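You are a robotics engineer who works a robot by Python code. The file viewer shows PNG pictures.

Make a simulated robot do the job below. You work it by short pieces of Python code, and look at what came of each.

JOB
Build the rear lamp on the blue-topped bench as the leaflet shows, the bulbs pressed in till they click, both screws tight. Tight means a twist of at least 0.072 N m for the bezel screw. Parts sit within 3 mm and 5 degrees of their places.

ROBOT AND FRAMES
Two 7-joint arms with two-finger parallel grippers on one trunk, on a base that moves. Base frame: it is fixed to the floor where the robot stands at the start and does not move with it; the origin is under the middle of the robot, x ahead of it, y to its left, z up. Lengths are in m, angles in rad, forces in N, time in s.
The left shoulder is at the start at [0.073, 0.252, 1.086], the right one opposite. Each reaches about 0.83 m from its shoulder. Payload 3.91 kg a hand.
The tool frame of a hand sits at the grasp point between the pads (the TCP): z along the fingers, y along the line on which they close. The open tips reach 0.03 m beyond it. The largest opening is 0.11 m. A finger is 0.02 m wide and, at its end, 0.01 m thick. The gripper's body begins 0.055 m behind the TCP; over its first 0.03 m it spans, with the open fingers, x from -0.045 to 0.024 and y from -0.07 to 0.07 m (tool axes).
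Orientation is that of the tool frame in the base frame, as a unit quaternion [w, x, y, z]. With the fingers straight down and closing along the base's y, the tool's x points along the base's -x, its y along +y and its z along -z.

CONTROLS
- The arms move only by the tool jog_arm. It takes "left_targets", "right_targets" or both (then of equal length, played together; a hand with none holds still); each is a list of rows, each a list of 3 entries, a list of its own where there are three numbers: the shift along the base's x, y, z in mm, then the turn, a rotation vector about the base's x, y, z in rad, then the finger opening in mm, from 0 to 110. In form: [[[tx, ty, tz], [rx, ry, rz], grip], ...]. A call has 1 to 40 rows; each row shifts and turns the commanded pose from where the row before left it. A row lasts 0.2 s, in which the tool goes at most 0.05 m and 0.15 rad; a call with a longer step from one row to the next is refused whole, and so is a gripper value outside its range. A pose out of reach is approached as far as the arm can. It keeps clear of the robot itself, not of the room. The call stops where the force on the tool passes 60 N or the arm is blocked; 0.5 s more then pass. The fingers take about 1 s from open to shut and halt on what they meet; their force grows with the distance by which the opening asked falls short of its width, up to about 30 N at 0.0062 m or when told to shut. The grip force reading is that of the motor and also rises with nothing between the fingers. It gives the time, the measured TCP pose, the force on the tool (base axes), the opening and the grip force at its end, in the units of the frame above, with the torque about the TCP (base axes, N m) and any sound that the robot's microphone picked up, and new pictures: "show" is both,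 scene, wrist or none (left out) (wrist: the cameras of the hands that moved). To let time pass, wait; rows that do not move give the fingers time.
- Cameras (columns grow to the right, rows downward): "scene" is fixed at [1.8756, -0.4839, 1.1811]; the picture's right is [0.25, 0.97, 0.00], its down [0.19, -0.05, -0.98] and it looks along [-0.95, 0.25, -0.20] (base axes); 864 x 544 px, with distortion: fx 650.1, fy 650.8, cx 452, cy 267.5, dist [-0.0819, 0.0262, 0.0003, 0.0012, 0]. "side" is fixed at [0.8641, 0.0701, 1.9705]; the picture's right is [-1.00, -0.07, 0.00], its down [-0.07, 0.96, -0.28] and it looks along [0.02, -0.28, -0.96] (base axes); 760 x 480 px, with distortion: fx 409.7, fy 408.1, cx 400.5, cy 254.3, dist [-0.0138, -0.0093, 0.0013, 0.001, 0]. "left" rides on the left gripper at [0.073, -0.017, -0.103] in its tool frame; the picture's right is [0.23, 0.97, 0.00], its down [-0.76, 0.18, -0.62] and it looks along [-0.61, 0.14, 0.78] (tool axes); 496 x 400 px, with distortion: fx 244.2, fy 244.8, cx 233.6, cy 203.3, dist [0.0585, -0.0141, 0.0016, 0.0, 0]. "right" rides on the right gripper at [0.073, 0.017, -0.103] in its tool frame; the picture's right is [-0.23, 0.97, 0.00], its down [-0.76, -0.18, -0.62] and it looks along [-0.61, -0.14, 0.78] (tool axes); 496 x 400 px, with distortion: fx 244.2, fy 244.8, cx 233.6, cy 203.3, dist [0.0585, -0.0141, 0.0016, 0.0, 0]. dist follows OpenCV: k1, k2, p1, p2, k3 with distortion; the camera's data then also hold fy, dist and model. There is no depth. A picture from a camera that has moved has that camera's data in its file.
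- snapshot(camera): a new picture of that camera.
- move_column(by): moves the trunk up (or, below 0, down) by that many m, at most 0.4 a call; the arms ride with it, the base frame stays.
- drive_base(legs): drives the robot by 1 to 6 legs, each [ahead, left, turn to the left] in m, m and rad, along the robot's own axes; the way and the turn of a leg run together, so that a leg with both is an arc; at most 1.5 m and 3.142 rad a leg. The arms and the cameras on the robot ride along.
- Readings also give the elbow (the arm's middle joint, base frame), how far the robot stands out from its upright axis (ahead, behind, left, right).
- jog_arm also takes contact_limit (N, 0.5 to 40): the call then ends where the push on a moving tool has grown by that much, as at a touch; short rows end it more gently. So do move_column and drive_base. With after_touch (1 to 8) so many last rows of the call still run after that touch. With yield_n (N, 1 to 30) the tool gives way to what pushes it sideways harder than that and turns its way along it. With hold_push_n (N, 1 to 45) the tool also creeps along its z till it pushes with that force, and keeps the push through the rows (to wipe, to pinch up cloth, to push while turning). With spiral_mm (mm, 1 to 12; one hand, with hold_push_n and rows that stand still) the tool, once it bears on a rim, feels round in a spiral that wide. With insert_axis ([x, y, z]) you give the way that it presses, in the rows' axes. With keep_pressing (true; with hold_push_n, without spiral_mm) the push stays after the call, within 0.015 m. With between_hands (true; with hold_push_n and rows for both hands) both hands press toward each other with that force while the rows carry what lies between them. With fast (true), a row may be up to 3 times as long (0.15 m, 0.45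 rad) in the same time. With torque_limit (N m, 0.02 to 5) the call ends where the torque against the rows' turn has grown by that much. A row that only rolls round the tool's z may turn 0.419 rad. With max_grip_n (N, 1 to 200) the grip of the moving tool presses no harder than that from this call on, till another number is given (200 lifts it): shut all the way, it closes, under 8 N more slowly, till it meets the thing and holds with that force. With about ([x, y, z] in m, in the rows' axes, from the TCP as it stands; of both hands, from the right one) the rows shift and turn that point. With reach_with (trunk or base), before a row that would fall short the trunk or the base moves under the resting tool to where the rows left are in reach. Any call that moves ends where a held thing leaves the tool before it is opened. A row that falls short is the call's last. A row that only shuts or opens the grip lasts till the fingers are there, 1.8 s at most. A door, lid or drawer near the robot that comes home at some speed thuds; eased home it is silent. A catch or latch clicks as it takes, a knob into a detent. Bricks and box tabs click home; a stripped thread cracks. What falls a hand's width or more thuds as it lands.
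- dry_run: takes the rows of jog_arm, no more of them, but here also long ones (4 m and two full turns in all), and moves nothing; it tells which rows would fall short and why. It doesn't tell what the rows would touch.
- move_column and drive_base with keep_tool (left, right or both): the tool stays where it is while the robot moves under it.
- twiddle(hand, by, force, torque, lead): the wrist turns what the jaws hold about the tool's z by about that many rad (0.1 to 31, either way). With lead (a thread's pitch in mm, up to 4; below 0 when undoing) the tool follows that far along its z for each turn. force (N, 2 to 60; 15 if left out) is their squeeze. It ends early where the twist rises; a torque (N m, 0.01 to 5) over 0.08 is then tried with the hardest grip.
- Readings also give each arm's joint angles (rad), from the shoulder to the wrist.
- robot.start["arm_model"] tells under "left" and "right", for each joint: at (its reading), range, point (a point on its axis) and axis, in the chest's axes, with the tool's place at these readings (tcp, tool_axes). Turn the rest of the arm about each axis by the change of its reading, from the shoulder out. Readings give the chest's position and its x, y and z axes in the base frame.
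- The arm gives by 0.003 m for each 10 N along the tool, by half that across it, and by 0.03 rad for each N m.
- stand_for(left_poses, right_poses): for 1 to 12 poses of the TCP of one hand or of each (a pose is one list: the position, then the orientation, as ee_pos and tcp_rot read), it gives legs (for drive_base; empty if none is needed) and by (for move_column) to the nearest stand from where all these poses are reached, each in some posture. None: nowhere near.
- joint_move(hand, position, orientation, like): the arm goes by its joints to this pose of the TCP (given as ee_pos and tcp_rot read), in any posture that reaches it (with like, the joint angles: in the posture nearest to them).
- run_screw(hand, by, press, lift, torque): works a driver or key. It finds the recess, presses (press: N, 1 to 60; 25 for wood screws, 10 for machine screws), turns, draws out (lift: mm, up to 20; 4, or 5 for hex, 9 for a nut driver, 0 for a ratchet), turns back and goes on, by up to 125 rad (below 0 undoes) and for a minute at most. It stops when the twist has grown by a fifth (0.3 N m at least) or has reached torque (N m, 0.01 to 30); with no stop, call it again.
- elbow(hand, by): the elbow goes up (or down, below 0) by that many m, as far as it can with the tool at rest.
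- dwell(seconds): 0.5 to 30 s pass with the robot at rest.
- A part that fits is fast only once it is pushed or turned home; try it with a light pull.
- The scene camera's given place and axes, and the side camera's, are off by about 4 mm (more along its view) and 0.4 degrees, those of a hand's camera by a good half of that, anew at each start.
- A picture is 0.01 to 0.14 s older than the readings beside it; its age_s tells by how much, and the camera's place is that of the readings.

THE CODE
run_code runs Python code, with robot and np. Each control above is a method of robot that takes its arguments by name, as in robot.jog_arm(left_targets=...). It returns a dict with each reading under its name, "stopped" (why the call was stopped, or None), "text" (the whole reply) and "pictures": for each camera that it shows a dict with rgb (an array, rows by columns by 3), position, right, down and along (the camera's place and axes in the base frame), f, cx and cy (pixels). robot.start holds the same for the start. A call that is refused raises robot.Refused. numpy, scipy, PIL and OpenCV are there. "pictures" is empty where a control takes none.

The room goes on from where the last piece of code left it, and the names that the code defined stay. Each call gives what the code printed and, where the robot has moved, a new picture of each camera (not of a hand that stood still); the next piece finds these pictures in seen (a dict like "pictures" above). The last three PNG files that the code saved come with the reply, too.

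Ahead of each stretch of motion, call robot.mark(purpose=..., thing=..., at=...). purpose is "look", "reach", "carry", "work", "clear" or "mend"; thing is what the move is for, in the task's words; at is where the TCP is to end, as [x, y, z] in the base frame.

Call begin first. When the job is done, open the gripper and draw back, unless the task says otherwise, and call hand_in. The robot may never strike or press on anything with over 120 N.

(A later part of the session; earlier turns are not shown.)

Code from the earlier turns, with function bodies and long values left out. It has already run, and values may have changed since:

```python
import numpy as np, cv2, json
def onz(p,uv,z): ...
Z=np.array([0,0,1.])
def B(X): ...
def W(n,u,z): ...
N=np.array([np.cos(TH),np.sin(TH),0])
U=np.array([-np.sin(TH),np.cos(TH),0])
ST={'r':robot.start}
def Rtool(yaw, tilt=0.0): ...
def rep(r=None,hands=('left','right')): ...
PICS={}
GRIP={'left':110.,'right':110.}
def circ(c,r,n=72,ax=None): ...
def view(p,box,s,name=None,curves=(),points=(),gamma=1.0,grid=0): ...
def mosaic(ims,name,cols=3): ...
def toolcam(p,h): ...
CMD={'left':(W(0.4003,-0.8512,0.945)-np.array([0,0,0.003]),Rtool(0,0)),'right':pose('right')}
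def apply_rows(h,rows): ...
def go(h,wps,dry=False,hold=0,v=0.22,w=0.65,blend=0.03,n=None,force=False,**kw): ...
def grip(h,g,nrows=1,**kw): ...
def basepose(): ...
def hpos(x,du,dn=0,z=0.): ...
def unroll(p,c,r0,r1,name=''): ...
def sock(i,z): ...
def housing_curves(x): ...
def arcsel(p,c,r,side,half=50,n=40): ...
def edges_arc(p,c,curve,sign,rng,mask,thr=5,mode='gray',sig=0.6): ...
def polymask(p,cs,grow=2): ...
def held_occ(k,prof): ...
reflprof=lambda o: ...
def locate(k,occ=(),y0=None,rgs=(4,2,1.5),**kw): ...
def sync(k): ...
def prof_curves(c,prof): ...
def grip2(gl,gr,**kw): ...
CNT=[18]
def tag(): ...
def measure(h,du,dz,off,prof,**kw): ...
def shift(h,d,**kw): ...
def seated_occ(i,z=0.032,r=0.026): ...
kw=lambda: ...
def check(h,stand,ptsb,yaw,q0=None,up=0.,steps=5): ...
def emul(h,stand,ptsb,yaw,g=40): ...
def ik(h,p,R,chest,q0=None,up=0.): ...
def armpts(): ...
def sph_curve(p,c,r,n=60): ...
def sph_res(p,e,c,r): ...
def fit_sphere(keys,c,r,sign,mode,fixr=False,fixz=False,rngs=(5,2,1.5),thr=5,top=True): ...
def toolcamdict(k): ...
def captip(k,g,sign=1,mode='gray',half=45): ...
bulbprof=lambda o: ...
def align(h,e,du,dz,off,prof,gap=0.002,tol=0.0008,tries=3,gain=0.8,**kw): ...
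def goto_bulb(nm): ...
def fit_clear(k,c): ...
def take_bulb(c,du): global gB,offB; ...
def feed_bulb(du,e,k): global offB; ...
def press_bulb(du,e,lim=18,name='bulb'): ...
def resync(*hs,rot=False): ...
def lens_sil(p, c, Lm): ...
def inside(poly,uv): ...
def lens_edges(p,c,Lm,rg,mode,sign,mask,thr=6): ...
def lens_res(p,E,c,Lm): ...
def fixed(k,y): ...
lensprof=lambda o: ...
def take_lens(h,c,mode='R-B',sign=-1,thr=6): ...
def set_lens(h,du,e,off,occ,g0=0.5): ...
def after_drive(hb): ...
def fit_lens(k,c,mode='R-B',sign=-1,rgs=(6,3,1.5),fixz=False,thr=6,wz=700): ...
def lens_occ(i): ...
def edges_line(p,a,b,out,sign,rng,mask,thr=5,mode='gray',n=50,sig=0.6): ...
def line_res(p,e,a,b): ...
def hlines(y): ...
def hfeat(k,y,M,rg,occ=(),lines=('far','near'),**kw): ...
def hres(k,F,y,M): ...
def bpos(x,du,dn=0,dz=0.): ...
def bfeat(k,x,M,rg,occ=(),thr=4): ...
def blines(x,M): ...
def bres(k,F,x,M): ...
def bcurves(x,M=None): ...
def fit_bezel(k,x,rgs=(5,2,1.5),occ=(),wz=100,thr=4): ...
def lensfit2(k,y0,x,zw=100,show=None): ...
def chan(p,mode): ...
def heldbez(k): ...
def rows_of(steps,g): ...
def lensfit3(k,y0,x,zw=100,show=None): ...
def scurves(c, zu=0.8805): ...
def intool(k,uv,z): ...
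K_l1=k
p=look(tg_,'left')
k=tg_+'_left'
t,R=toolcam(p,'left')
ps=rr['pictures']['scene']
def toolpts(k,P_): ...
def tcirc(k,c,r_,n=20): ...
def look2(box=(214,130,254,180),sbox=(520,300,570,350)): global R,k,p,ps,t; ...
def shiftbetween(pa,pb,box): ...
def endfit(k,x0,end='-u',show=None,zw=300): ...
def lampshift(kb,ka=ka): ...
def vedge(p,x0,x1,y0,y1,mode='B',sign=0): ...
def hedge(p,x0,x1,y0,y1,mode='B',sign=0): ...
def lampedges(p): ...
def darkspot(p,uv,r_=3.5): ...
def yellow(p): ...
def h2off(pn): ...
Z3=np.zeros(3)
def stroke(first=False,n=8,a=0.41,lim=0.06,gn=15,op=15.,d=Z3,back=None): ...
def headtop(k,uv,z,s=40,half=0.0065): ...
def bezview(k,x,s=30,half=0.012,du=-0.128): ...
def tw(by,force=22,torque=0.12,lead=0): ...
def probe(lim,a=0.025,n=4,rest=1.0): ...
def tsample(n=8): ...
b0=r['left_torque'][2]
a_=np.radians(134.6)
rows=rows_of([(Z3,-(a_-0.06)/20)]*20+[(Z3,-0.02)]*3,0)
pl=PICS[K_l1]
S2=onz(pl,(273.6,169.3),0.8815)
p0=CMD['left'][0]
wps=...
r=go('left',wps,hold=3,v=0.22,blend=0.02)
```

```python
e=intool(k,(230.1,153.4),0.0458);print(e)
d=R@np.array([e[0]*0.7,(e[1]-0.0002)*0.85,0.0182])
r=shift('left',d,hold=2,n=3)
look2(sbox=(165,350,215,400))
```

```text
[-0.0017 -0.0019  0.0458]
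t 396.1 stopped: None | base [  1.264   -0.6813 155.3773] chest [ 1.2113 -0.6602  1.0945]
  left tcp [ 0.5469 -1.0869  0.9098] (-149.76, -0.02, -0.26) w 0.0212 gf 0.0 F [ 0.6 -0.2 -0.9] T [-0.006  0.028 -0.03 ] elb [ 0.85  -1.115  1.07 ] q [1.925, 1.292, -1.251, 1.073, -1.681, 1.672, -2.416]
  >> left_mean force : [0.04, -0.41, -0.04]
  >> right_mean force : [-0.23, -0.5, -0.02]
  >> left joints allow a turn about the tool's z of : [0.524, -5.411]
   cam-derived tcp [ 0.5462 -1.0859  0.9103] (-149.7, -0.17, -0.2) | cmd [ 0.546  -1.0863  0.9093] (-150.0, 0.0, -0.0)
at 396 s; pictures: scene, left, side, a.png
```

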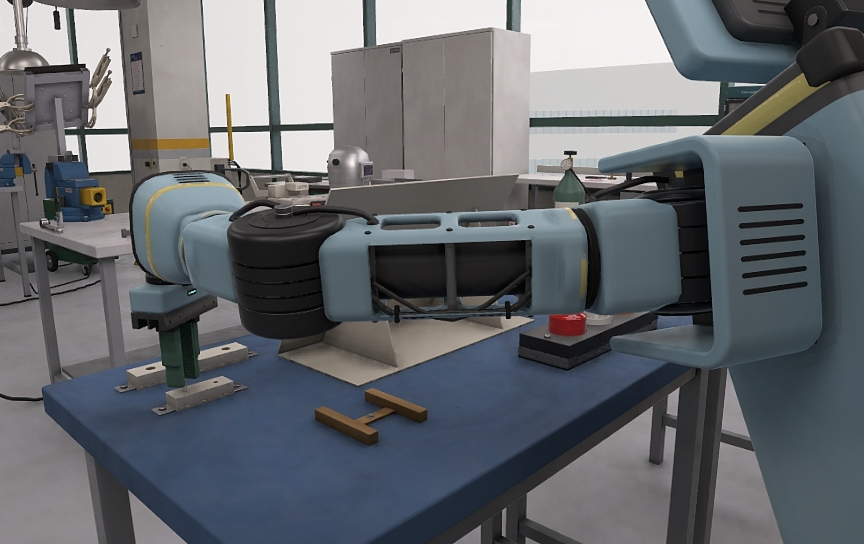

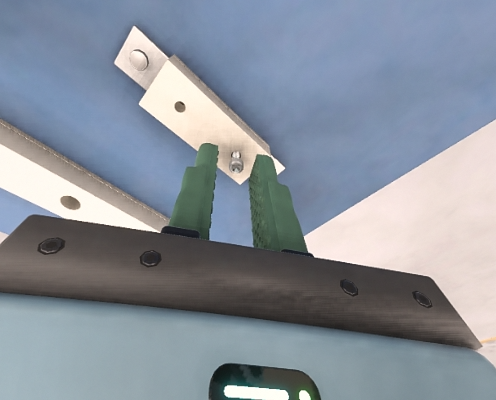

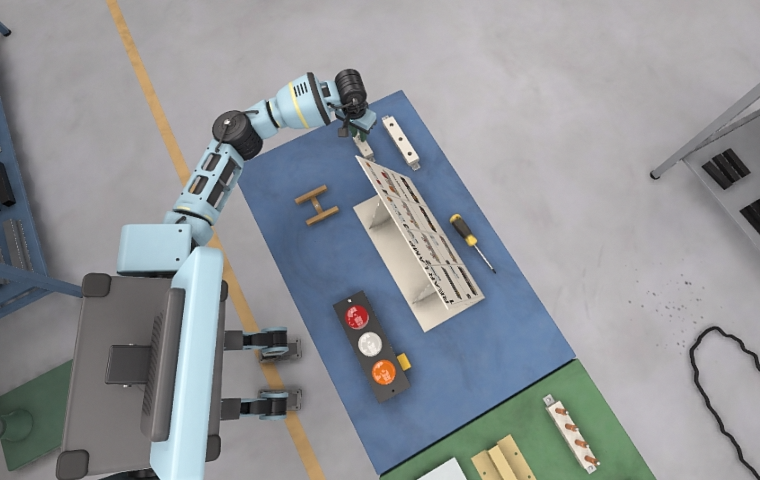

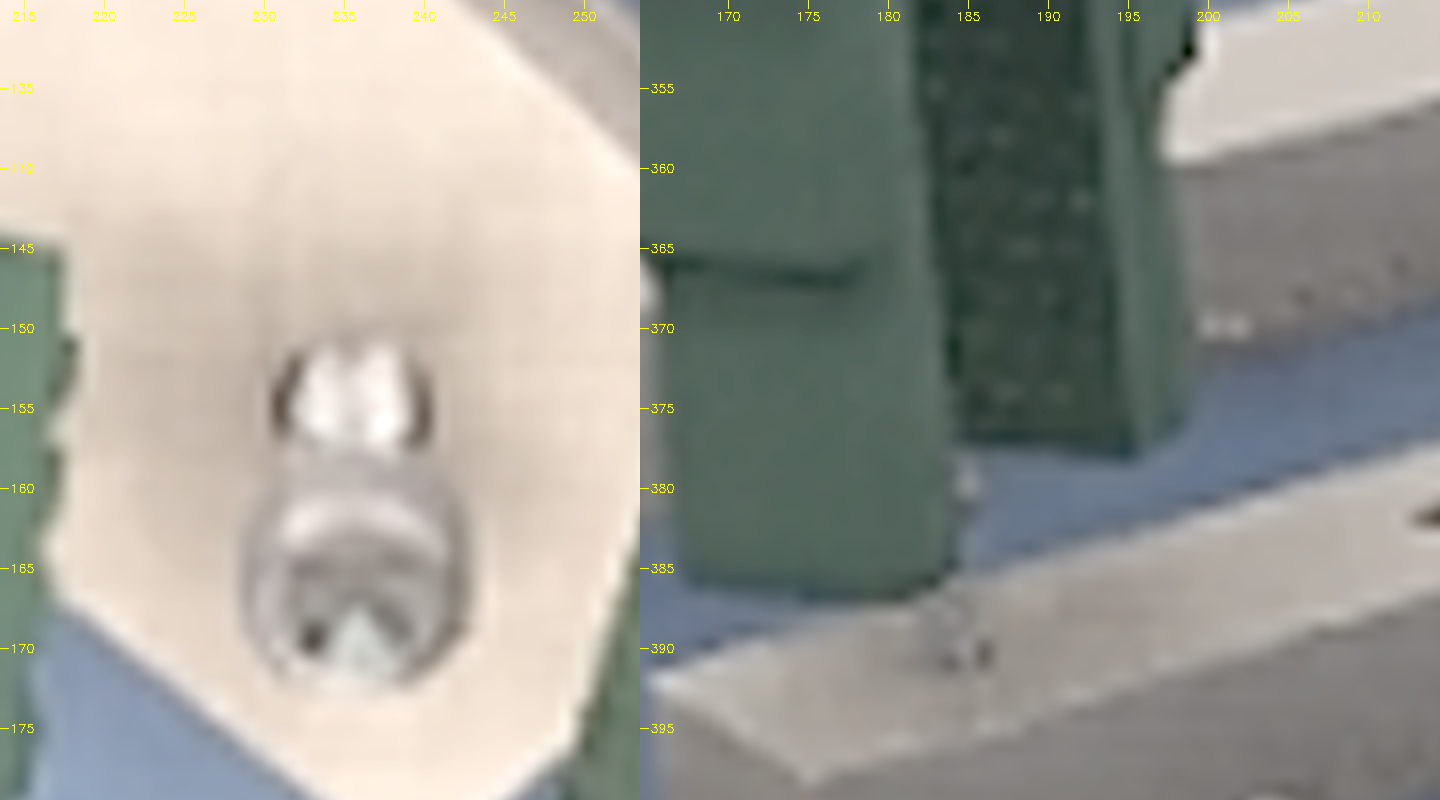

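```python
print(intool(k,(235.8,165.1),0.0283))
d=R@np.array([0.0001,0.0008,0.0009])
rows=[[[float(v) for v in d*1000],[0,0,0],21.],[[0,0,0],[0,0,0],21.],[[0,0,0],[0,0,0],0.]]
r=robot.jog_arm(left_targets=rows,max_grip_n=20);apply_rows('left',rows);rep(r,('left',))
look2(sbox=(165,350,215,400))
```

```text
[0.0002 0.0014 0.0283]
t 397.4 stopped: None | base [  1.264   -0.6813 155.3773] chest [ 1.2113 -0.6602  1.0945]
  left tcp [ 0.5471 -1.0867  0.9102] (-149.76, -0.02, -0.26) w 0.0084 gf 17.8 F [-0.9  0.4 -0.5] T [-0.008  0.005  0.04 ] elb [ 0.855 -1.117  1.074] q [1.925, 1.295, -1.251, 1.077, -1.679, 1.672, -2.416]
  >> left_mean force : [0.03, 0.05, 0.17]
  >> right_mean force : [0.08, 0.0, -0.04]
  >> left joints allow a turn about the tool's z of : [0.524, -5.411]
   cam-derived tcp [ 0.548  -1.086   0.9103] (-149.76, -0.24, -0.24) | cmd [ 0.5465 -1.0869  0.9084] (-150.0, 0.0, -0.0)
at 397 s; pictures: scene, left, side, a.png
```

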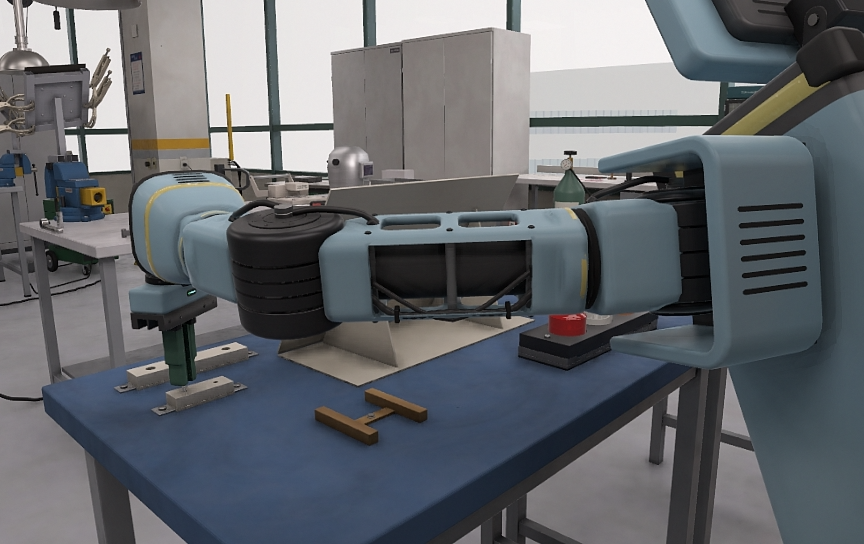

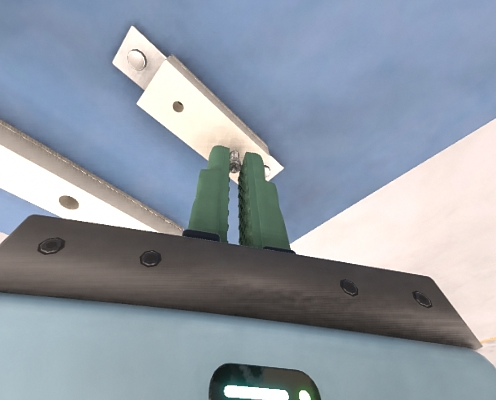

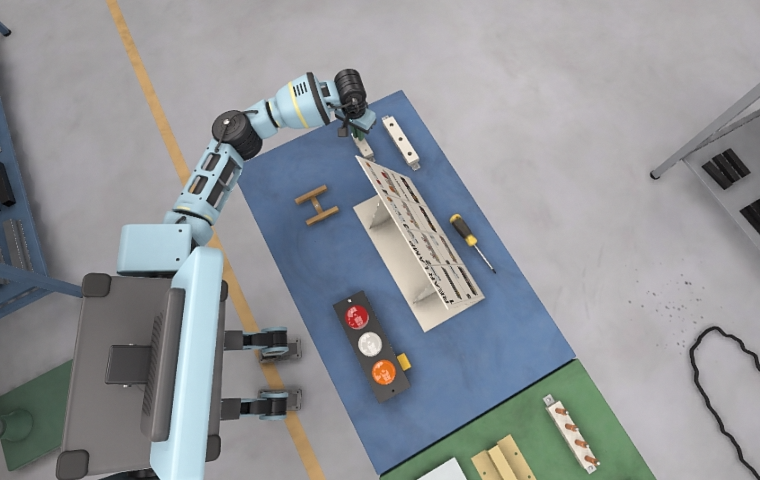

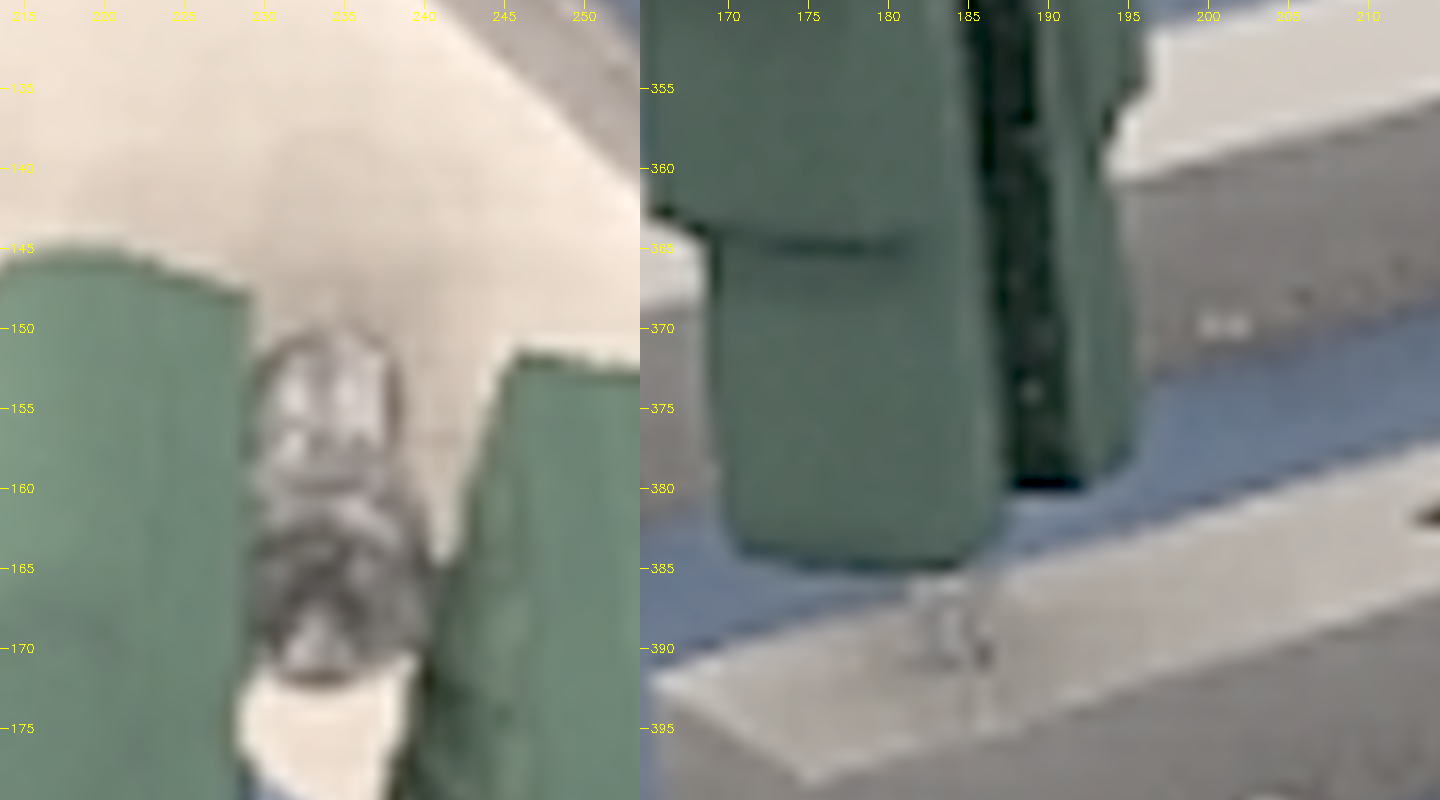

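```python
H2=W(0.8038,-0.3895,0.8885)
robot.mark(purpose='carry',thing='second bezel screw',at=[float(v) for v in H2+Z*0.034])
p0=CMD['left'][0]
wps=[(p0+Z*0.03,None,None),(p0+Z*0.05+N*0.01,None,None),(W(0.62,-1.07,0.98),Rtool(216,0),None),(W(0.73,-1.02,0.985),Rtool(232,0),None),(W(0.795,-0.84,0.99),Rtool(265,0),None),(W(0.803,-0.50,0.99),Rtool(310,0),None),(H2+Z*0.097-U*0.015,Rtool(315,0),None),(H2+Z*0.064,None,None)]
print(check('left',basepose(),[B(p0)]+[B(w_[0]) for w_ in wps],270,np.array(ST['r']['left_joint angles']),steps=1).round(3)[:,[0,1,2,4,5]])
r=go('left',wps,hold=4,v=0.22,blend=0.015)
look2(sbox=(600,290,670,350))
view(p,(0,0,496,400),2,'b.png',curves=[circ(H2,0.0032,20)])
```

```text
[[ 0.546 -1.087  0.908  0.112  0.584]
 [ 0.546 -1.087  0.938  0.112  0.585]
 [ 0.556 -1.087  0.958  0.112  0.578]
 [ 0.62  -1.07   0.98   0.095  0.517]
 [ 0.73  -1.02   0.985  0.083  0.398]
 [ 0.795 -0.84   0.99   0.093  0.314]
 [ 0.803 -0.5    0.99   0.075  0.426]
 [ 0.804 -0.404  0.985  0.072  0.434]
 [ 0.804 -0.389  0.952  0.068  0.433]]
t 402.9 stopped: None | base [  1.264   -0.6813 155.3773] chest [ 1.2096 -0.6611  1.0946]
  left tcp [ 0.8024 -0.3886  0.9553] (-44.78, -0.11, -0.01) w 0.0083 gf 23.5 F [-0.2 -0.7  0.4] T [-0.022  0.002  0.05 ] elb [ 0.815 -0.694  1.11 ] q [2.19, -0.08, -1.487, 1.117, -1.532, 1.676, 0.846]
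  >> left_mean force : [-0.08, 0.09, -0.12]
  >> right_mean force : [-0.31, 0.1, -0.19]
  >> left joints allow a turn about the tool's z of : [3.84, -2.094]
   cam-derived tcp [ 0.8025 -0.388   0.9564] (-44.81, -0.08, -0.04) | cmd [ 0.8038 -0.3895  0.9525] (-45.0, 0.0, -0.0)
at 403 s; pictures: scene, left, side, a.png, b.png
```

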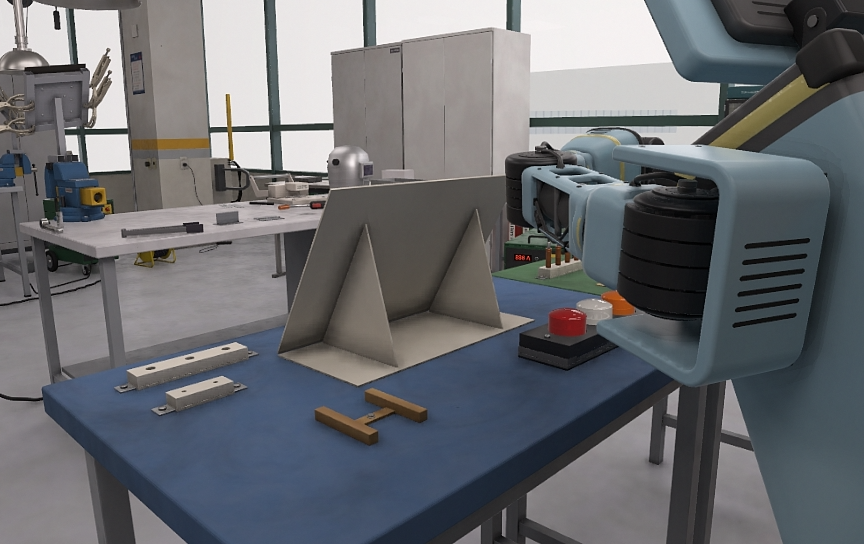

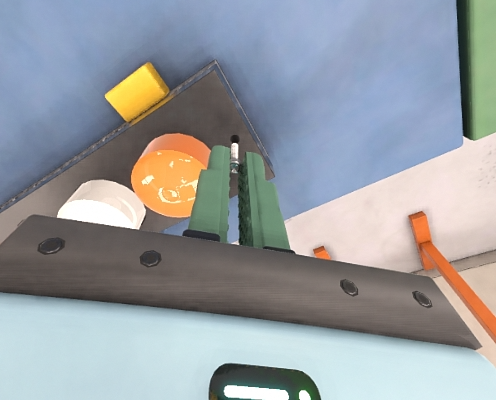

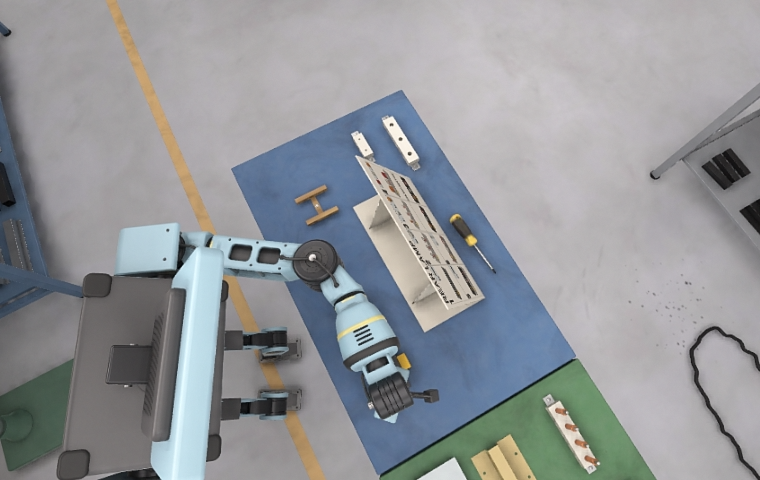

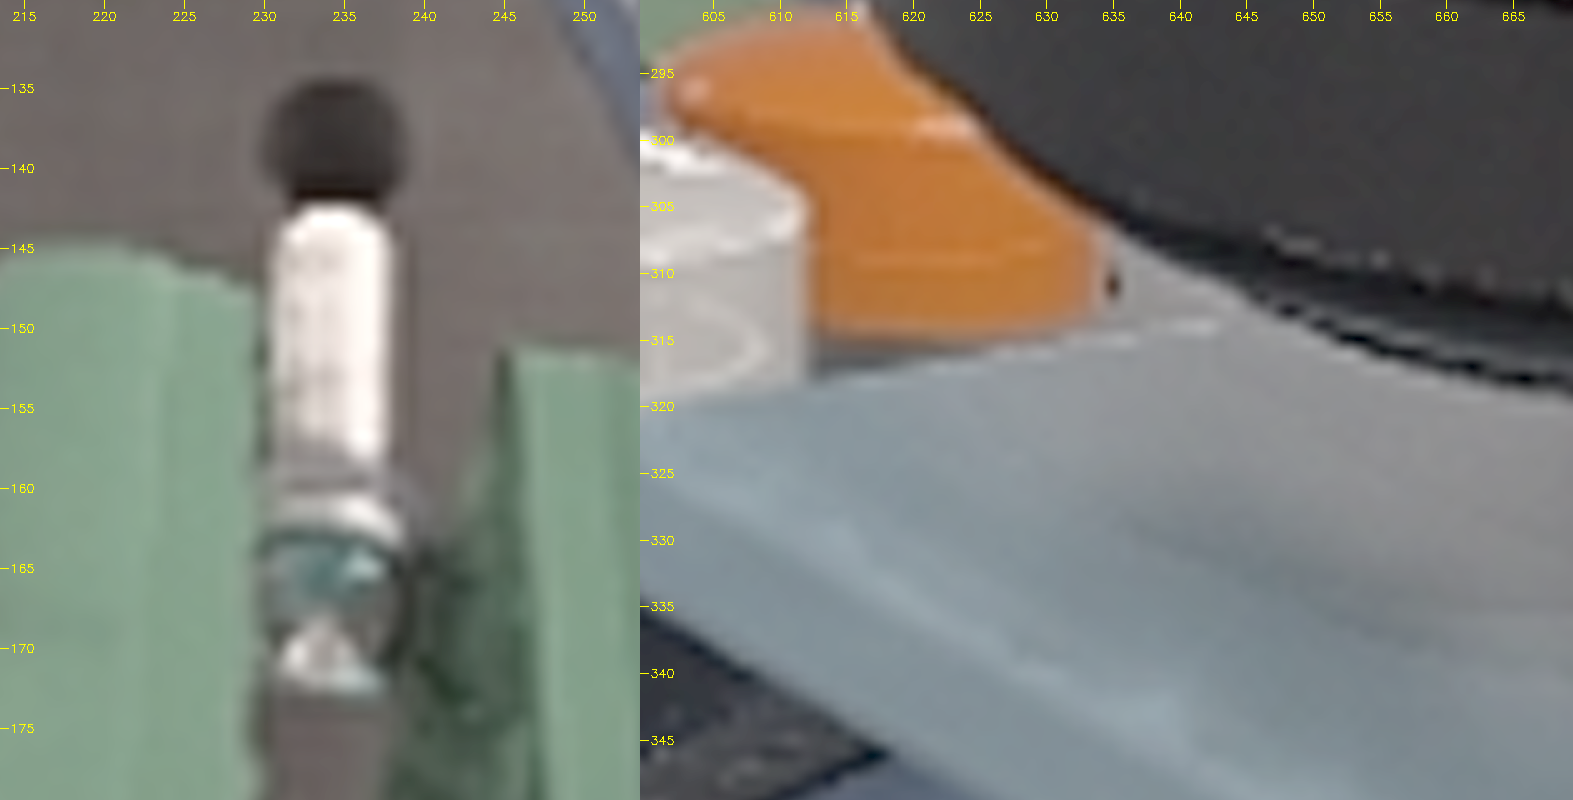

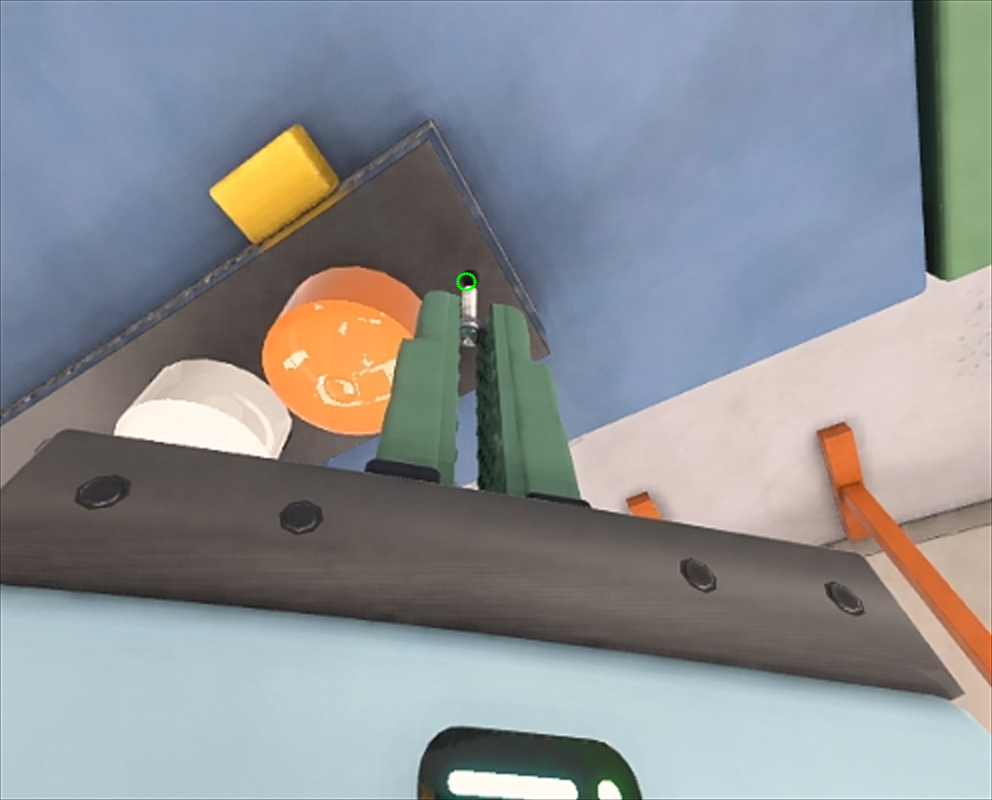

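```python
hx=onz(p,(234.4,138.4),0.8888);eh=R.T@(hx-t);tip=intool(k,(234.1,145.4),0.0537);print(B(hx),eh,tip)
e=R@np.r_[(eh-tip)[:2],0];print('need',B(e)*1000,'cmd-actual',B(CMD['left'][0]-t)*1000)
r=shift('left',e-0.5*np.r_[(CMD['left'][0]-t)[:2],0]-Z*0.0085,hold=2,n=2)
look2(sbox=(600,290,670,350))
```

```text
[ 0.803  -0.3875  0.8888] [-0.0002  0.0007  0.0676] [0.0008 0.0002 0.0537]
need [ 1.0405 -0.3561 -0.0017] cmd-actual [ 1.3444 -1.5431 -3.8857]
t 404.1 stopped: None | base [  1.264   -0.6813 155.3773] chest [ 1.2096 -0.6611  1.0946]
  left tcp [ 0.8034 -0.3888  0.9461] (-44.78, -0.11, -0.01) w 0.0083 gf 23.4 F [-0.7 -0.2  0.3] T [ 0.022  0.034 -0.04 ] elb [ 0.815 -0.696  1.105] q [2.175, -0.079, -1.496, 1.126, -1.541, 1.662, 0.853]
  >> left_mean force : [0.04, -0.1, -0.02]
  >> right_mean force : [-0.05, 0.12, -0.17]
  >> left joints allow a turn about the tool's z of : [3.84, -2.094]
   cam-derived tcp [ 0.8035 -0.3884  0.945 ] (-44.87, -0.04, 0.03) | cmd [ 0.8042 -0.3891  0.944 ] (-45.0, 0.0, -0.0)
at 404 s; pictures: scene, left, side, a.png
```

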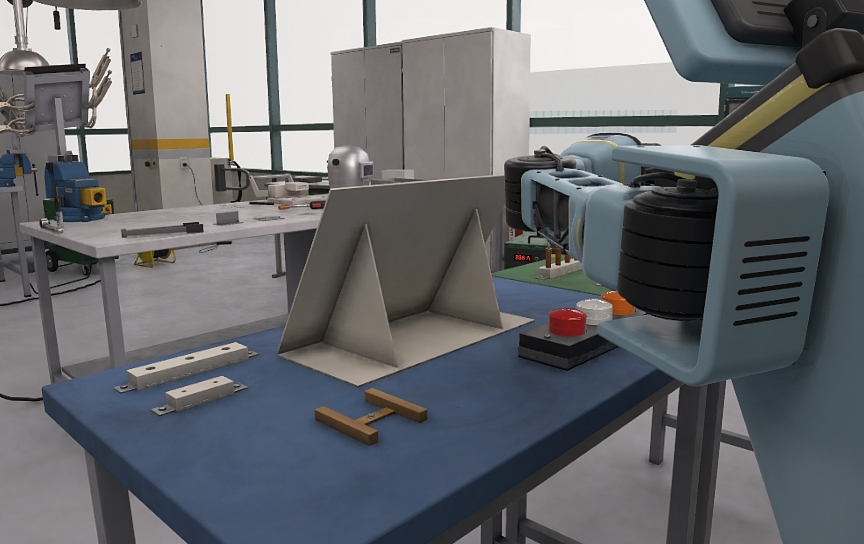

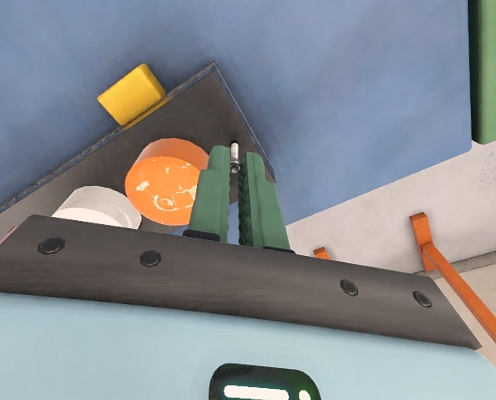

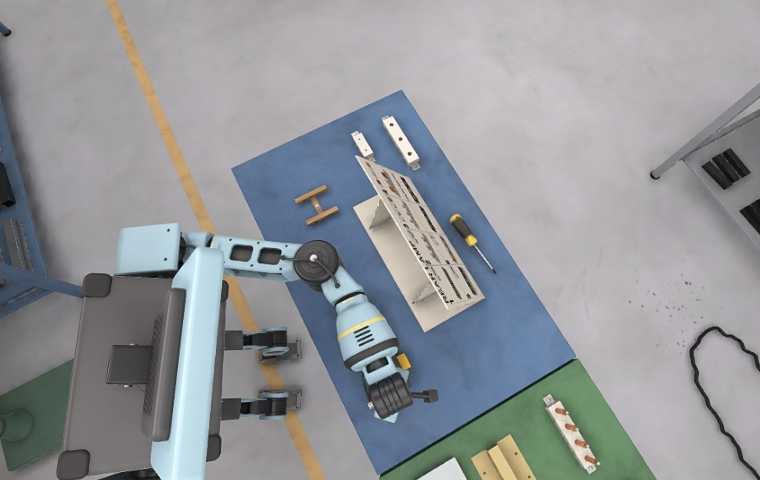

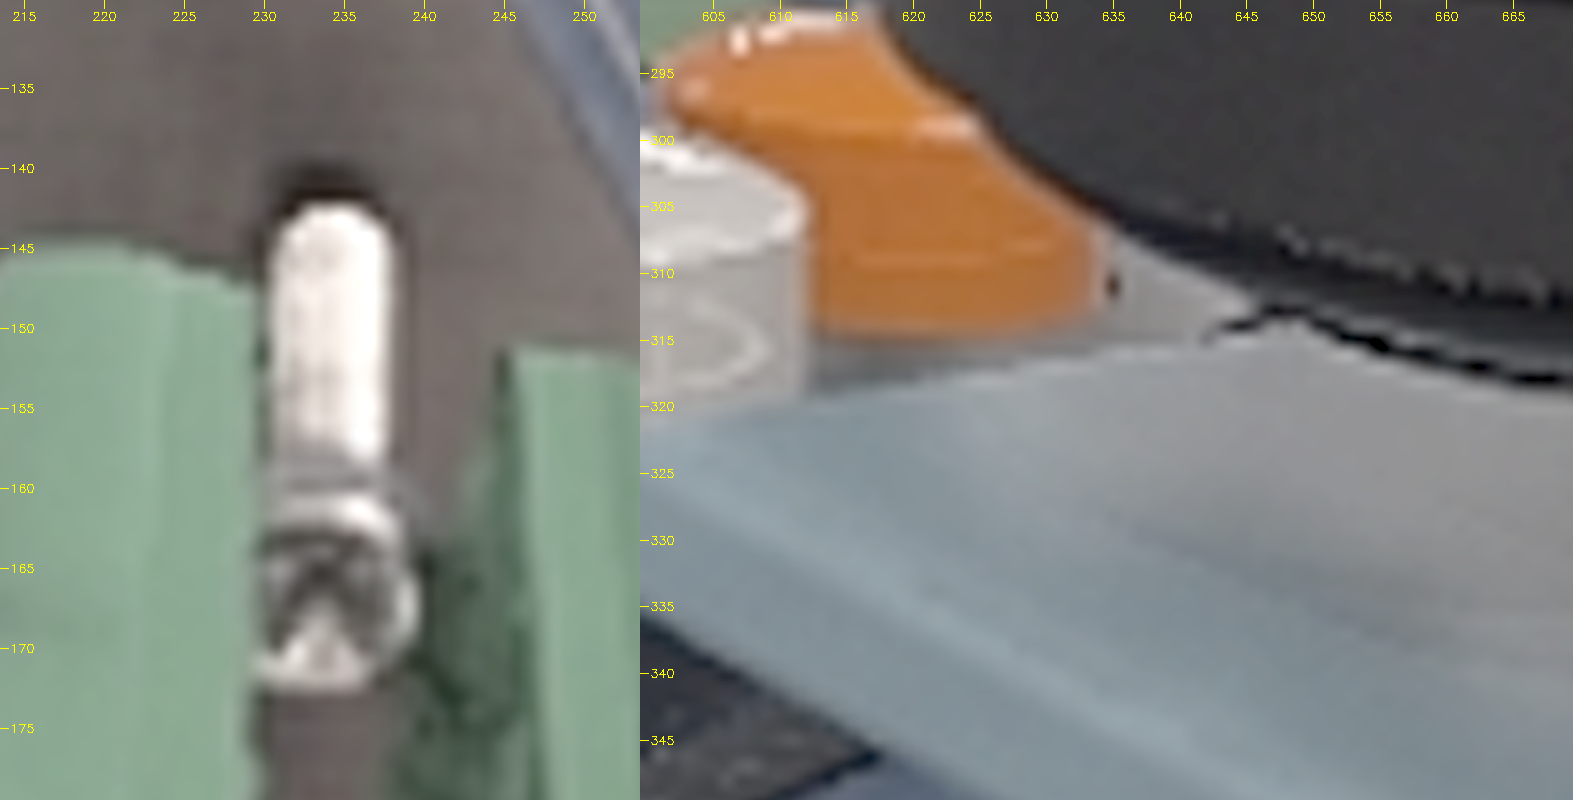

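```python
dl=R@np.array([0,-0.0003,0]);dl[2]=0
st=[(dl/2-Z*0.0008,0)]*2+[(-Z*0.0012,0)]*3+[(-Z*0.003,0)]*4+[(-Z*0.001,0)]*6
rows=rows_of(st,GRIP['left'])
r=robot.jog_arm(left_targets=rows,contact_limit=3);apply_rows('left',rows);rep(r,('left',))
if r['stopped']: resync('left')
look2(sbox=(600,290,670,350))
XS2=np.array([0.8010,-0.5160,-0.018,0.8888])
xe=endfit(k,XS2,end='+u',show='b.png',zw=10)
endfit('s%d_left'%(CNT[0]-2),XS2,end='+u',zw=10)
```

```text
t 408.0 stopped: stopped in row 15 (left hand): the force on the tool changed by as much as was asked; the commanded pose now lies on the row's line, as far along as the tool got | base [  1.2639  -0.6814 155.3773] chest [ 1.2096 -0.661   1.0946]
  left tcp [ 0.8028 -0.3891  0.9226] (-44.78, -0.11, -0.01) w 0.0083 gf 23.8 F [-0.1  0.2 -1.7] T [ 0.002  0.022 -0.01 ] elb [ 0.812 -0.699  1.093] q [2.14, -0.07, -1.52, 1.143, -1.566, 1.628, 0.859]
  >> left joints allow a turn about the tool's z of : [3.84, -2.094]
  >> stopped in row 15 (left hand) : the force on the tool changed by as much as was asked; the commanded pose now lies on the row's line, as far along as the tool got
   cam-derived tcp [ 0.8031 -0.3882  0.9226] (-44.91, -0.06, 0.01) | cmd [ 0.8031 -0.3882  0.9226] (-45.0, 0.0, -0.0)
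Traceback (most recent call last):
  File "code141", line 9, in <module>
    xe=endfit(k,XS2,end='+u',show='b.png',zw=10)
  File "code105", line 15, in endfit
    s=least_squares(lambda v:np.r_[np.concatenate([line_res(p,e,*blines(v,BM)[nm][:2]) for nm,e in F])*1000,(v[3]-x0[3])*zw],x,loss='soft_l1',f_scale=0.2,x_scale=1e-3);x=s.x
  File "code105", line 15, in <lambda>
    s=least_squares(lambda v:np.r_[np.concatenate([line_res(p,e,*blines(v,BM)[nm][:2]) for nm,e in F])*1000,(v[3]-x0[3])*zw],x,loss='soft_l1',f_scale=0.2,x_scale=1e-3);x=s.x
                                   ~~~~~~~~~~~~~~^^^^^^^^^^^^^^^^^^^^^^^^^^^^^^^^^^^^^^^^^^^^^^^^^^^^^
ValueError: need at least one array to concatenate
at 408 s; pictures: scene, left, side, a.png
```

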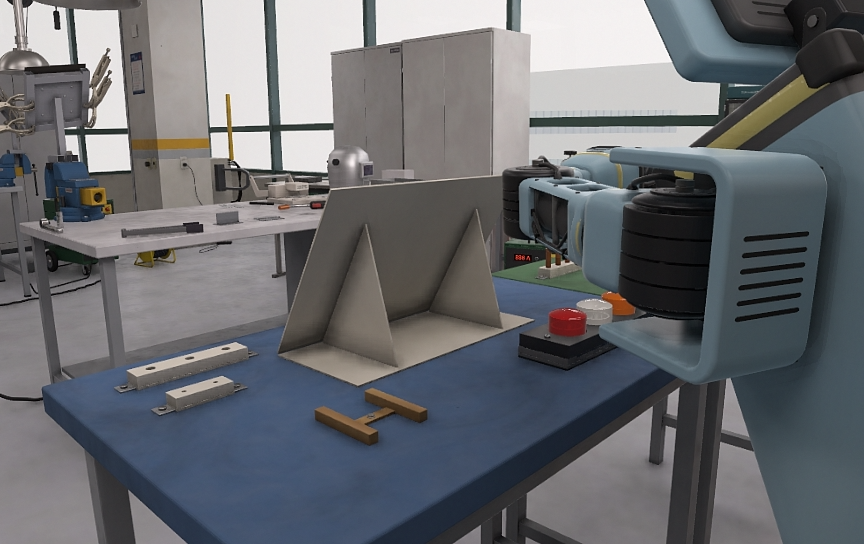

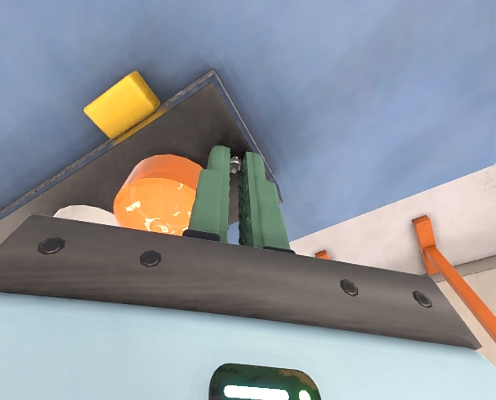

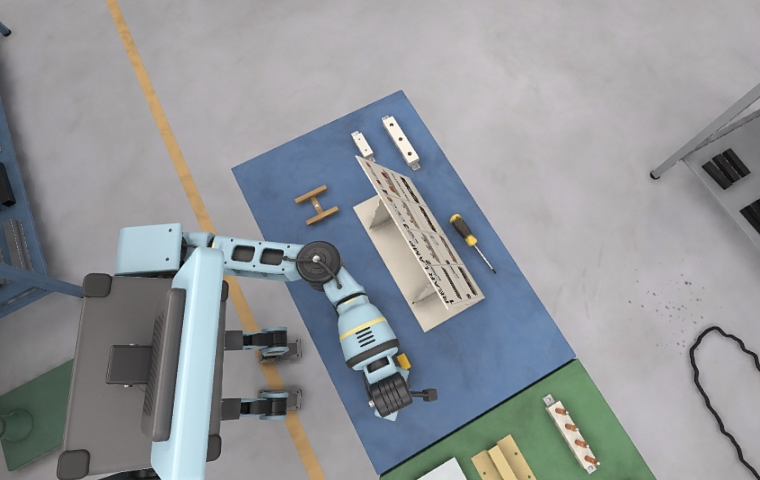

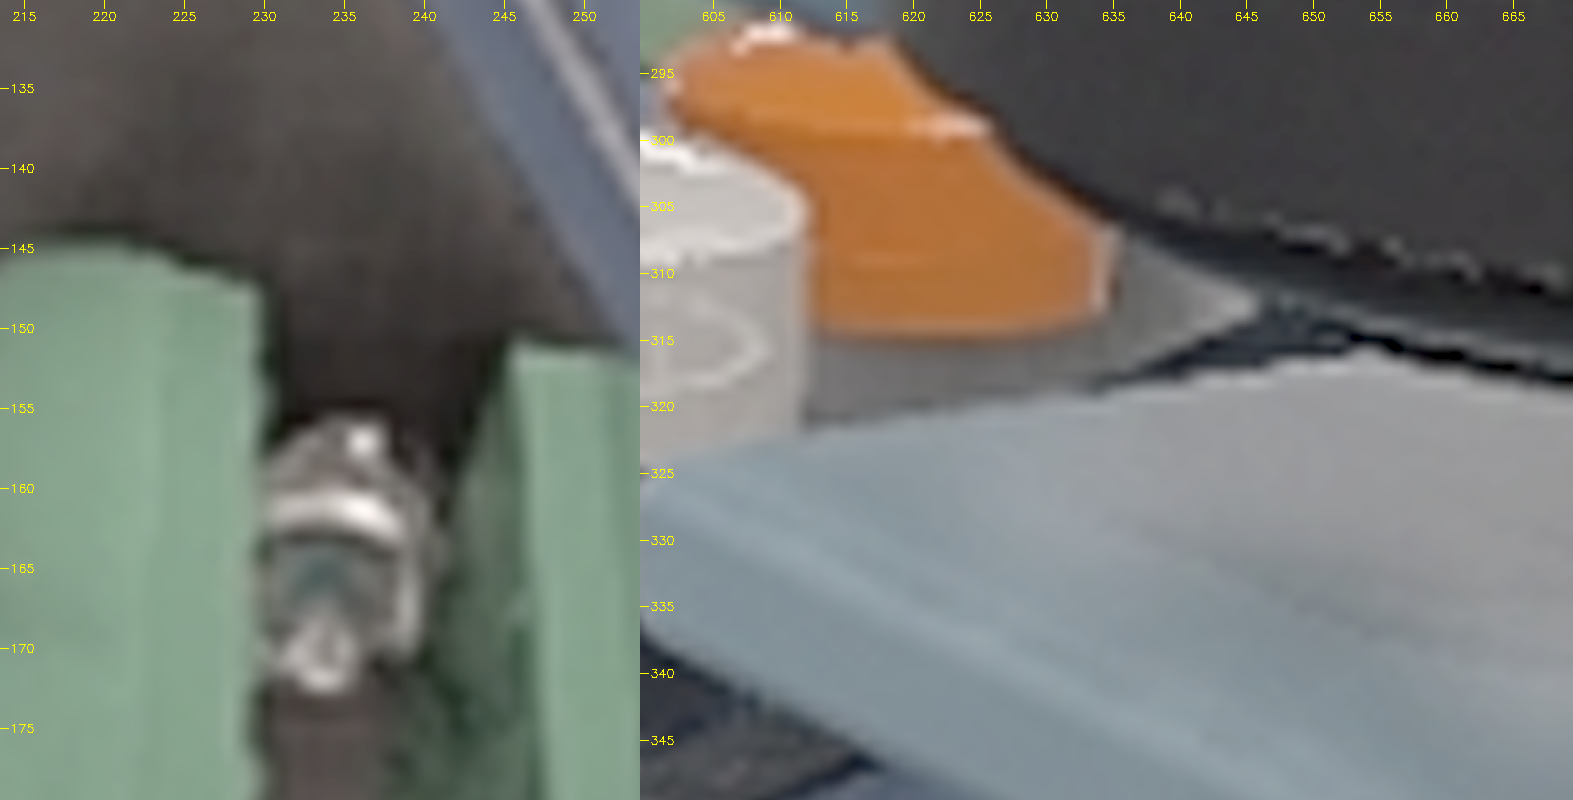

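```python
robot.mark(purpose='work',thing='second bezel screw',at=[float(v) for v in H2+Z*0.032])
rows=rows_of([(Z3,0)]+[(Z3,-0.328)]*10+[(Z3,0)],GRIP['left'])
ab=R@np.array([0.0006,0,0])
r=robot.jog_arm(left_targets=rows,hold_push_n=3.5,about=[float(v) for v in ab]);apply_rows('left',rows);rep(r,('left',));resync('left')
look2(sbox=(600,290,670,350))
```

```text
t 410.9 stopped: None | base [  1.2639  -0.6814 155.3773] chest [ 1.2096 -0.6612  1.0947]
  left tcp [ 0.8037 -0.3905  0.9226] (127.45, -0.25, 0.07) w 0.0083 gf 23.7 F [ 2.1 -5.2  5.4] T [-0.09  -0.085  0.02 ] elb [ 0.811 -0.698  1.093] q [2.133, -0.072, -1.513, 1.136, -1.569, 1.634, -2.421]
  >> left joints allow a turn about the tool's z of : [0.524, -5.411]
   cam-derived tcp [ 0.8026 -0.3905  0.9211] (127.52, -0.25, -0.02) | cmd [ 0.8026 -0.3905  0.9211] (127.07, 0.0, -0.0)
at 411 s; pictures: scene, left, side, a.png
```

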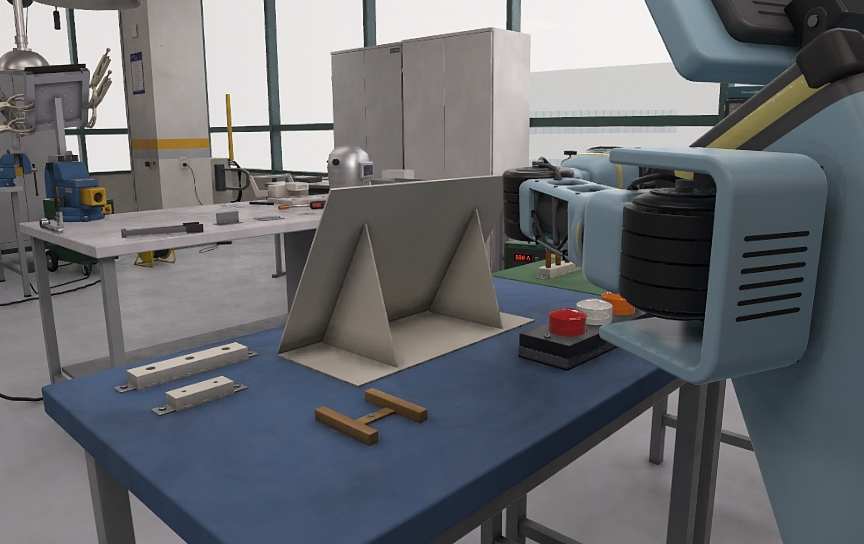

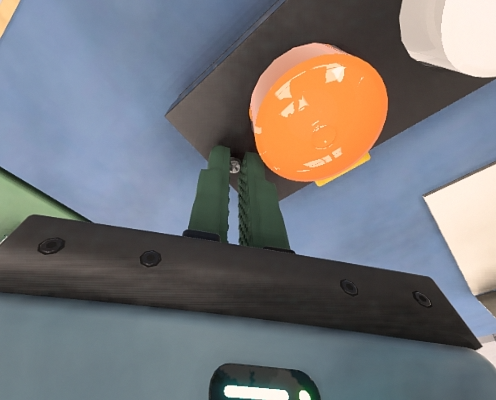

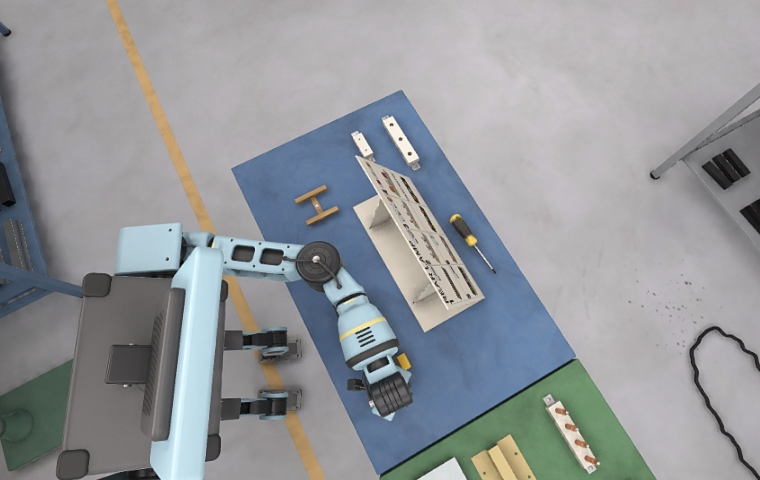

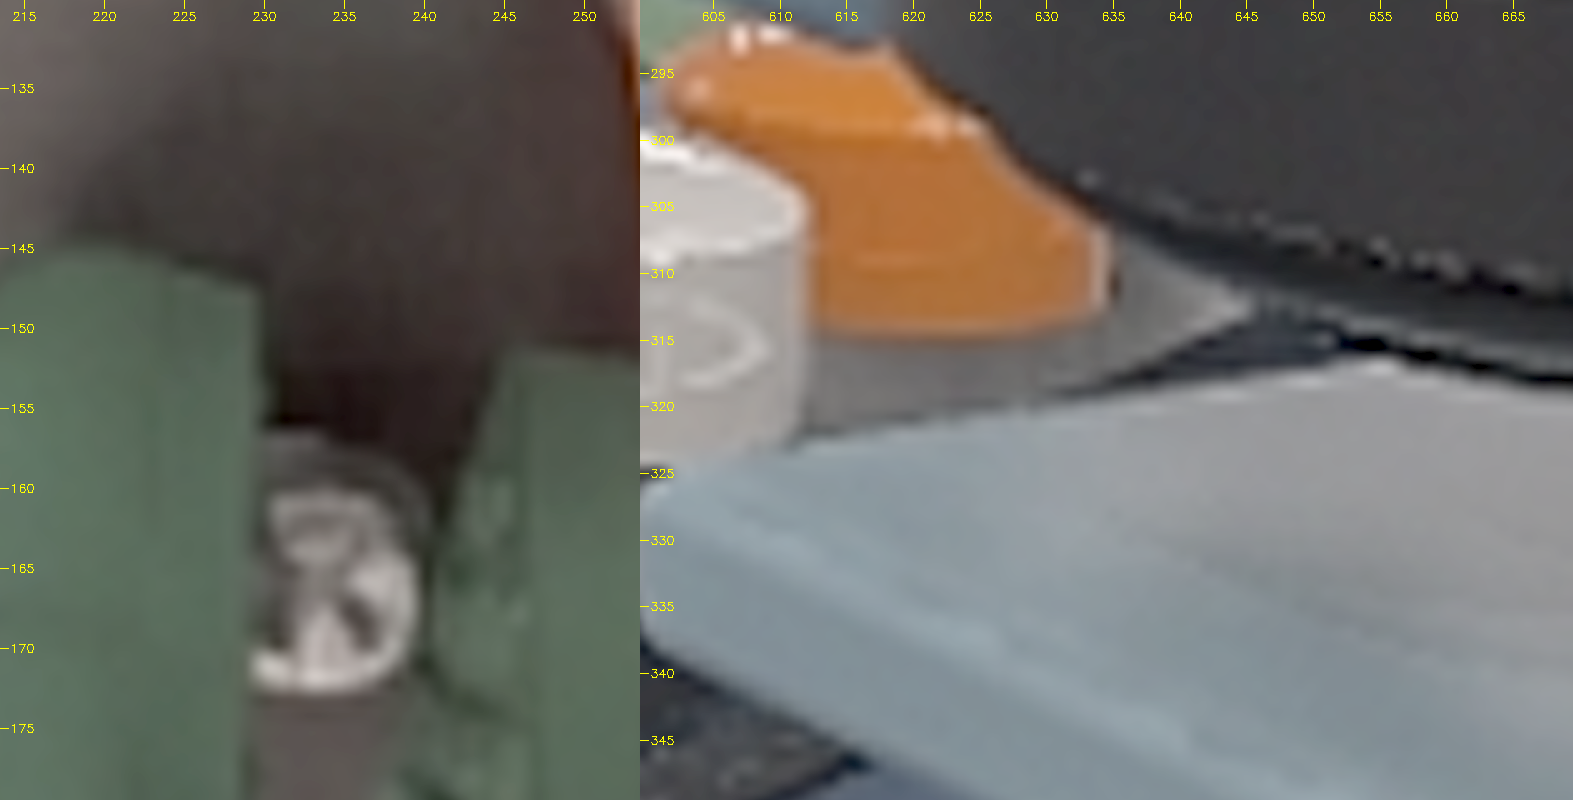

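```python
d=N*0.0003-U*0.001+Z*0.001
rows=[[[0,0,0],[0,0,0],15.]]+rows_of([(d/8,0.41)]*8+[(Z3,0)],15)
r=robot.jog_arm(left_targets=rows,max_grip_n=18);apply_rows('left',rows);rep(r,('left',))
look2(sbox=(600,290,670,350))
def endfit2(k,x0,end,zt=None,**kw):
    # start from a guess tied to the tool, so that the noisy camera pose does not matter
    t,R=toolcam(PICS[k],k.split('_')[1]);c=B(t+R@np.array([0,0,zt or 0.032]));x=np.array(x0,float);h=B(bpos(x,0.128 if end=='+u' else -0.128));x[:2]+=c[:2]-h[:2];x[3]=c[2]
    try: return endfit(k,x,end=end,**kw)
    except Exception as e: print('fit failed',e)
xe=endfit2(k,XS2,'+u',0.033,show='b.png',zw=100)
```

```text
t 414.4 stopped: None | base [  1.264   -0.6813 155.3773] chest [ 1.2105 -0.6602  1.0933]
  left tcp [ 0.8022 -0.3902  0.9215] (-44.56, -0.02, 0.23) w 0.0149 gf 0.0 F [-0.5 -0.   0.1] T [-0.019 -0.011  0.01 ] elb [ 0.809 -0.695  1.091] q [2.128, -0.066, -1.503, 1.143, -1.58, 1.635, 0.86]
  >> left joints allow a turn about the tool's z of : [3.84, -2.094]
   cam-derived tcp [ 0.8035 -0.3908  0.9202] (-44.6, -0.04, 0.14) | cmd [ 0.8029 -0.3915  0.9221] (-45.0, 0.0, -0.0)
s120_left bezel [ 0.8004 -0.6132 -0.0202  0.887 ] [('+n', 7), ('-n', 42)] 0.038 | hole [ 0.803  -0.4853  0.887 ] in tool mm [-65.97 -67.71  32.94] px [124.5 219.4] hole-tcp bench mm [ -0.54 -94.46 -33.15]
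at 414 s; pictures: scene, left, side, a.png, b.png
```

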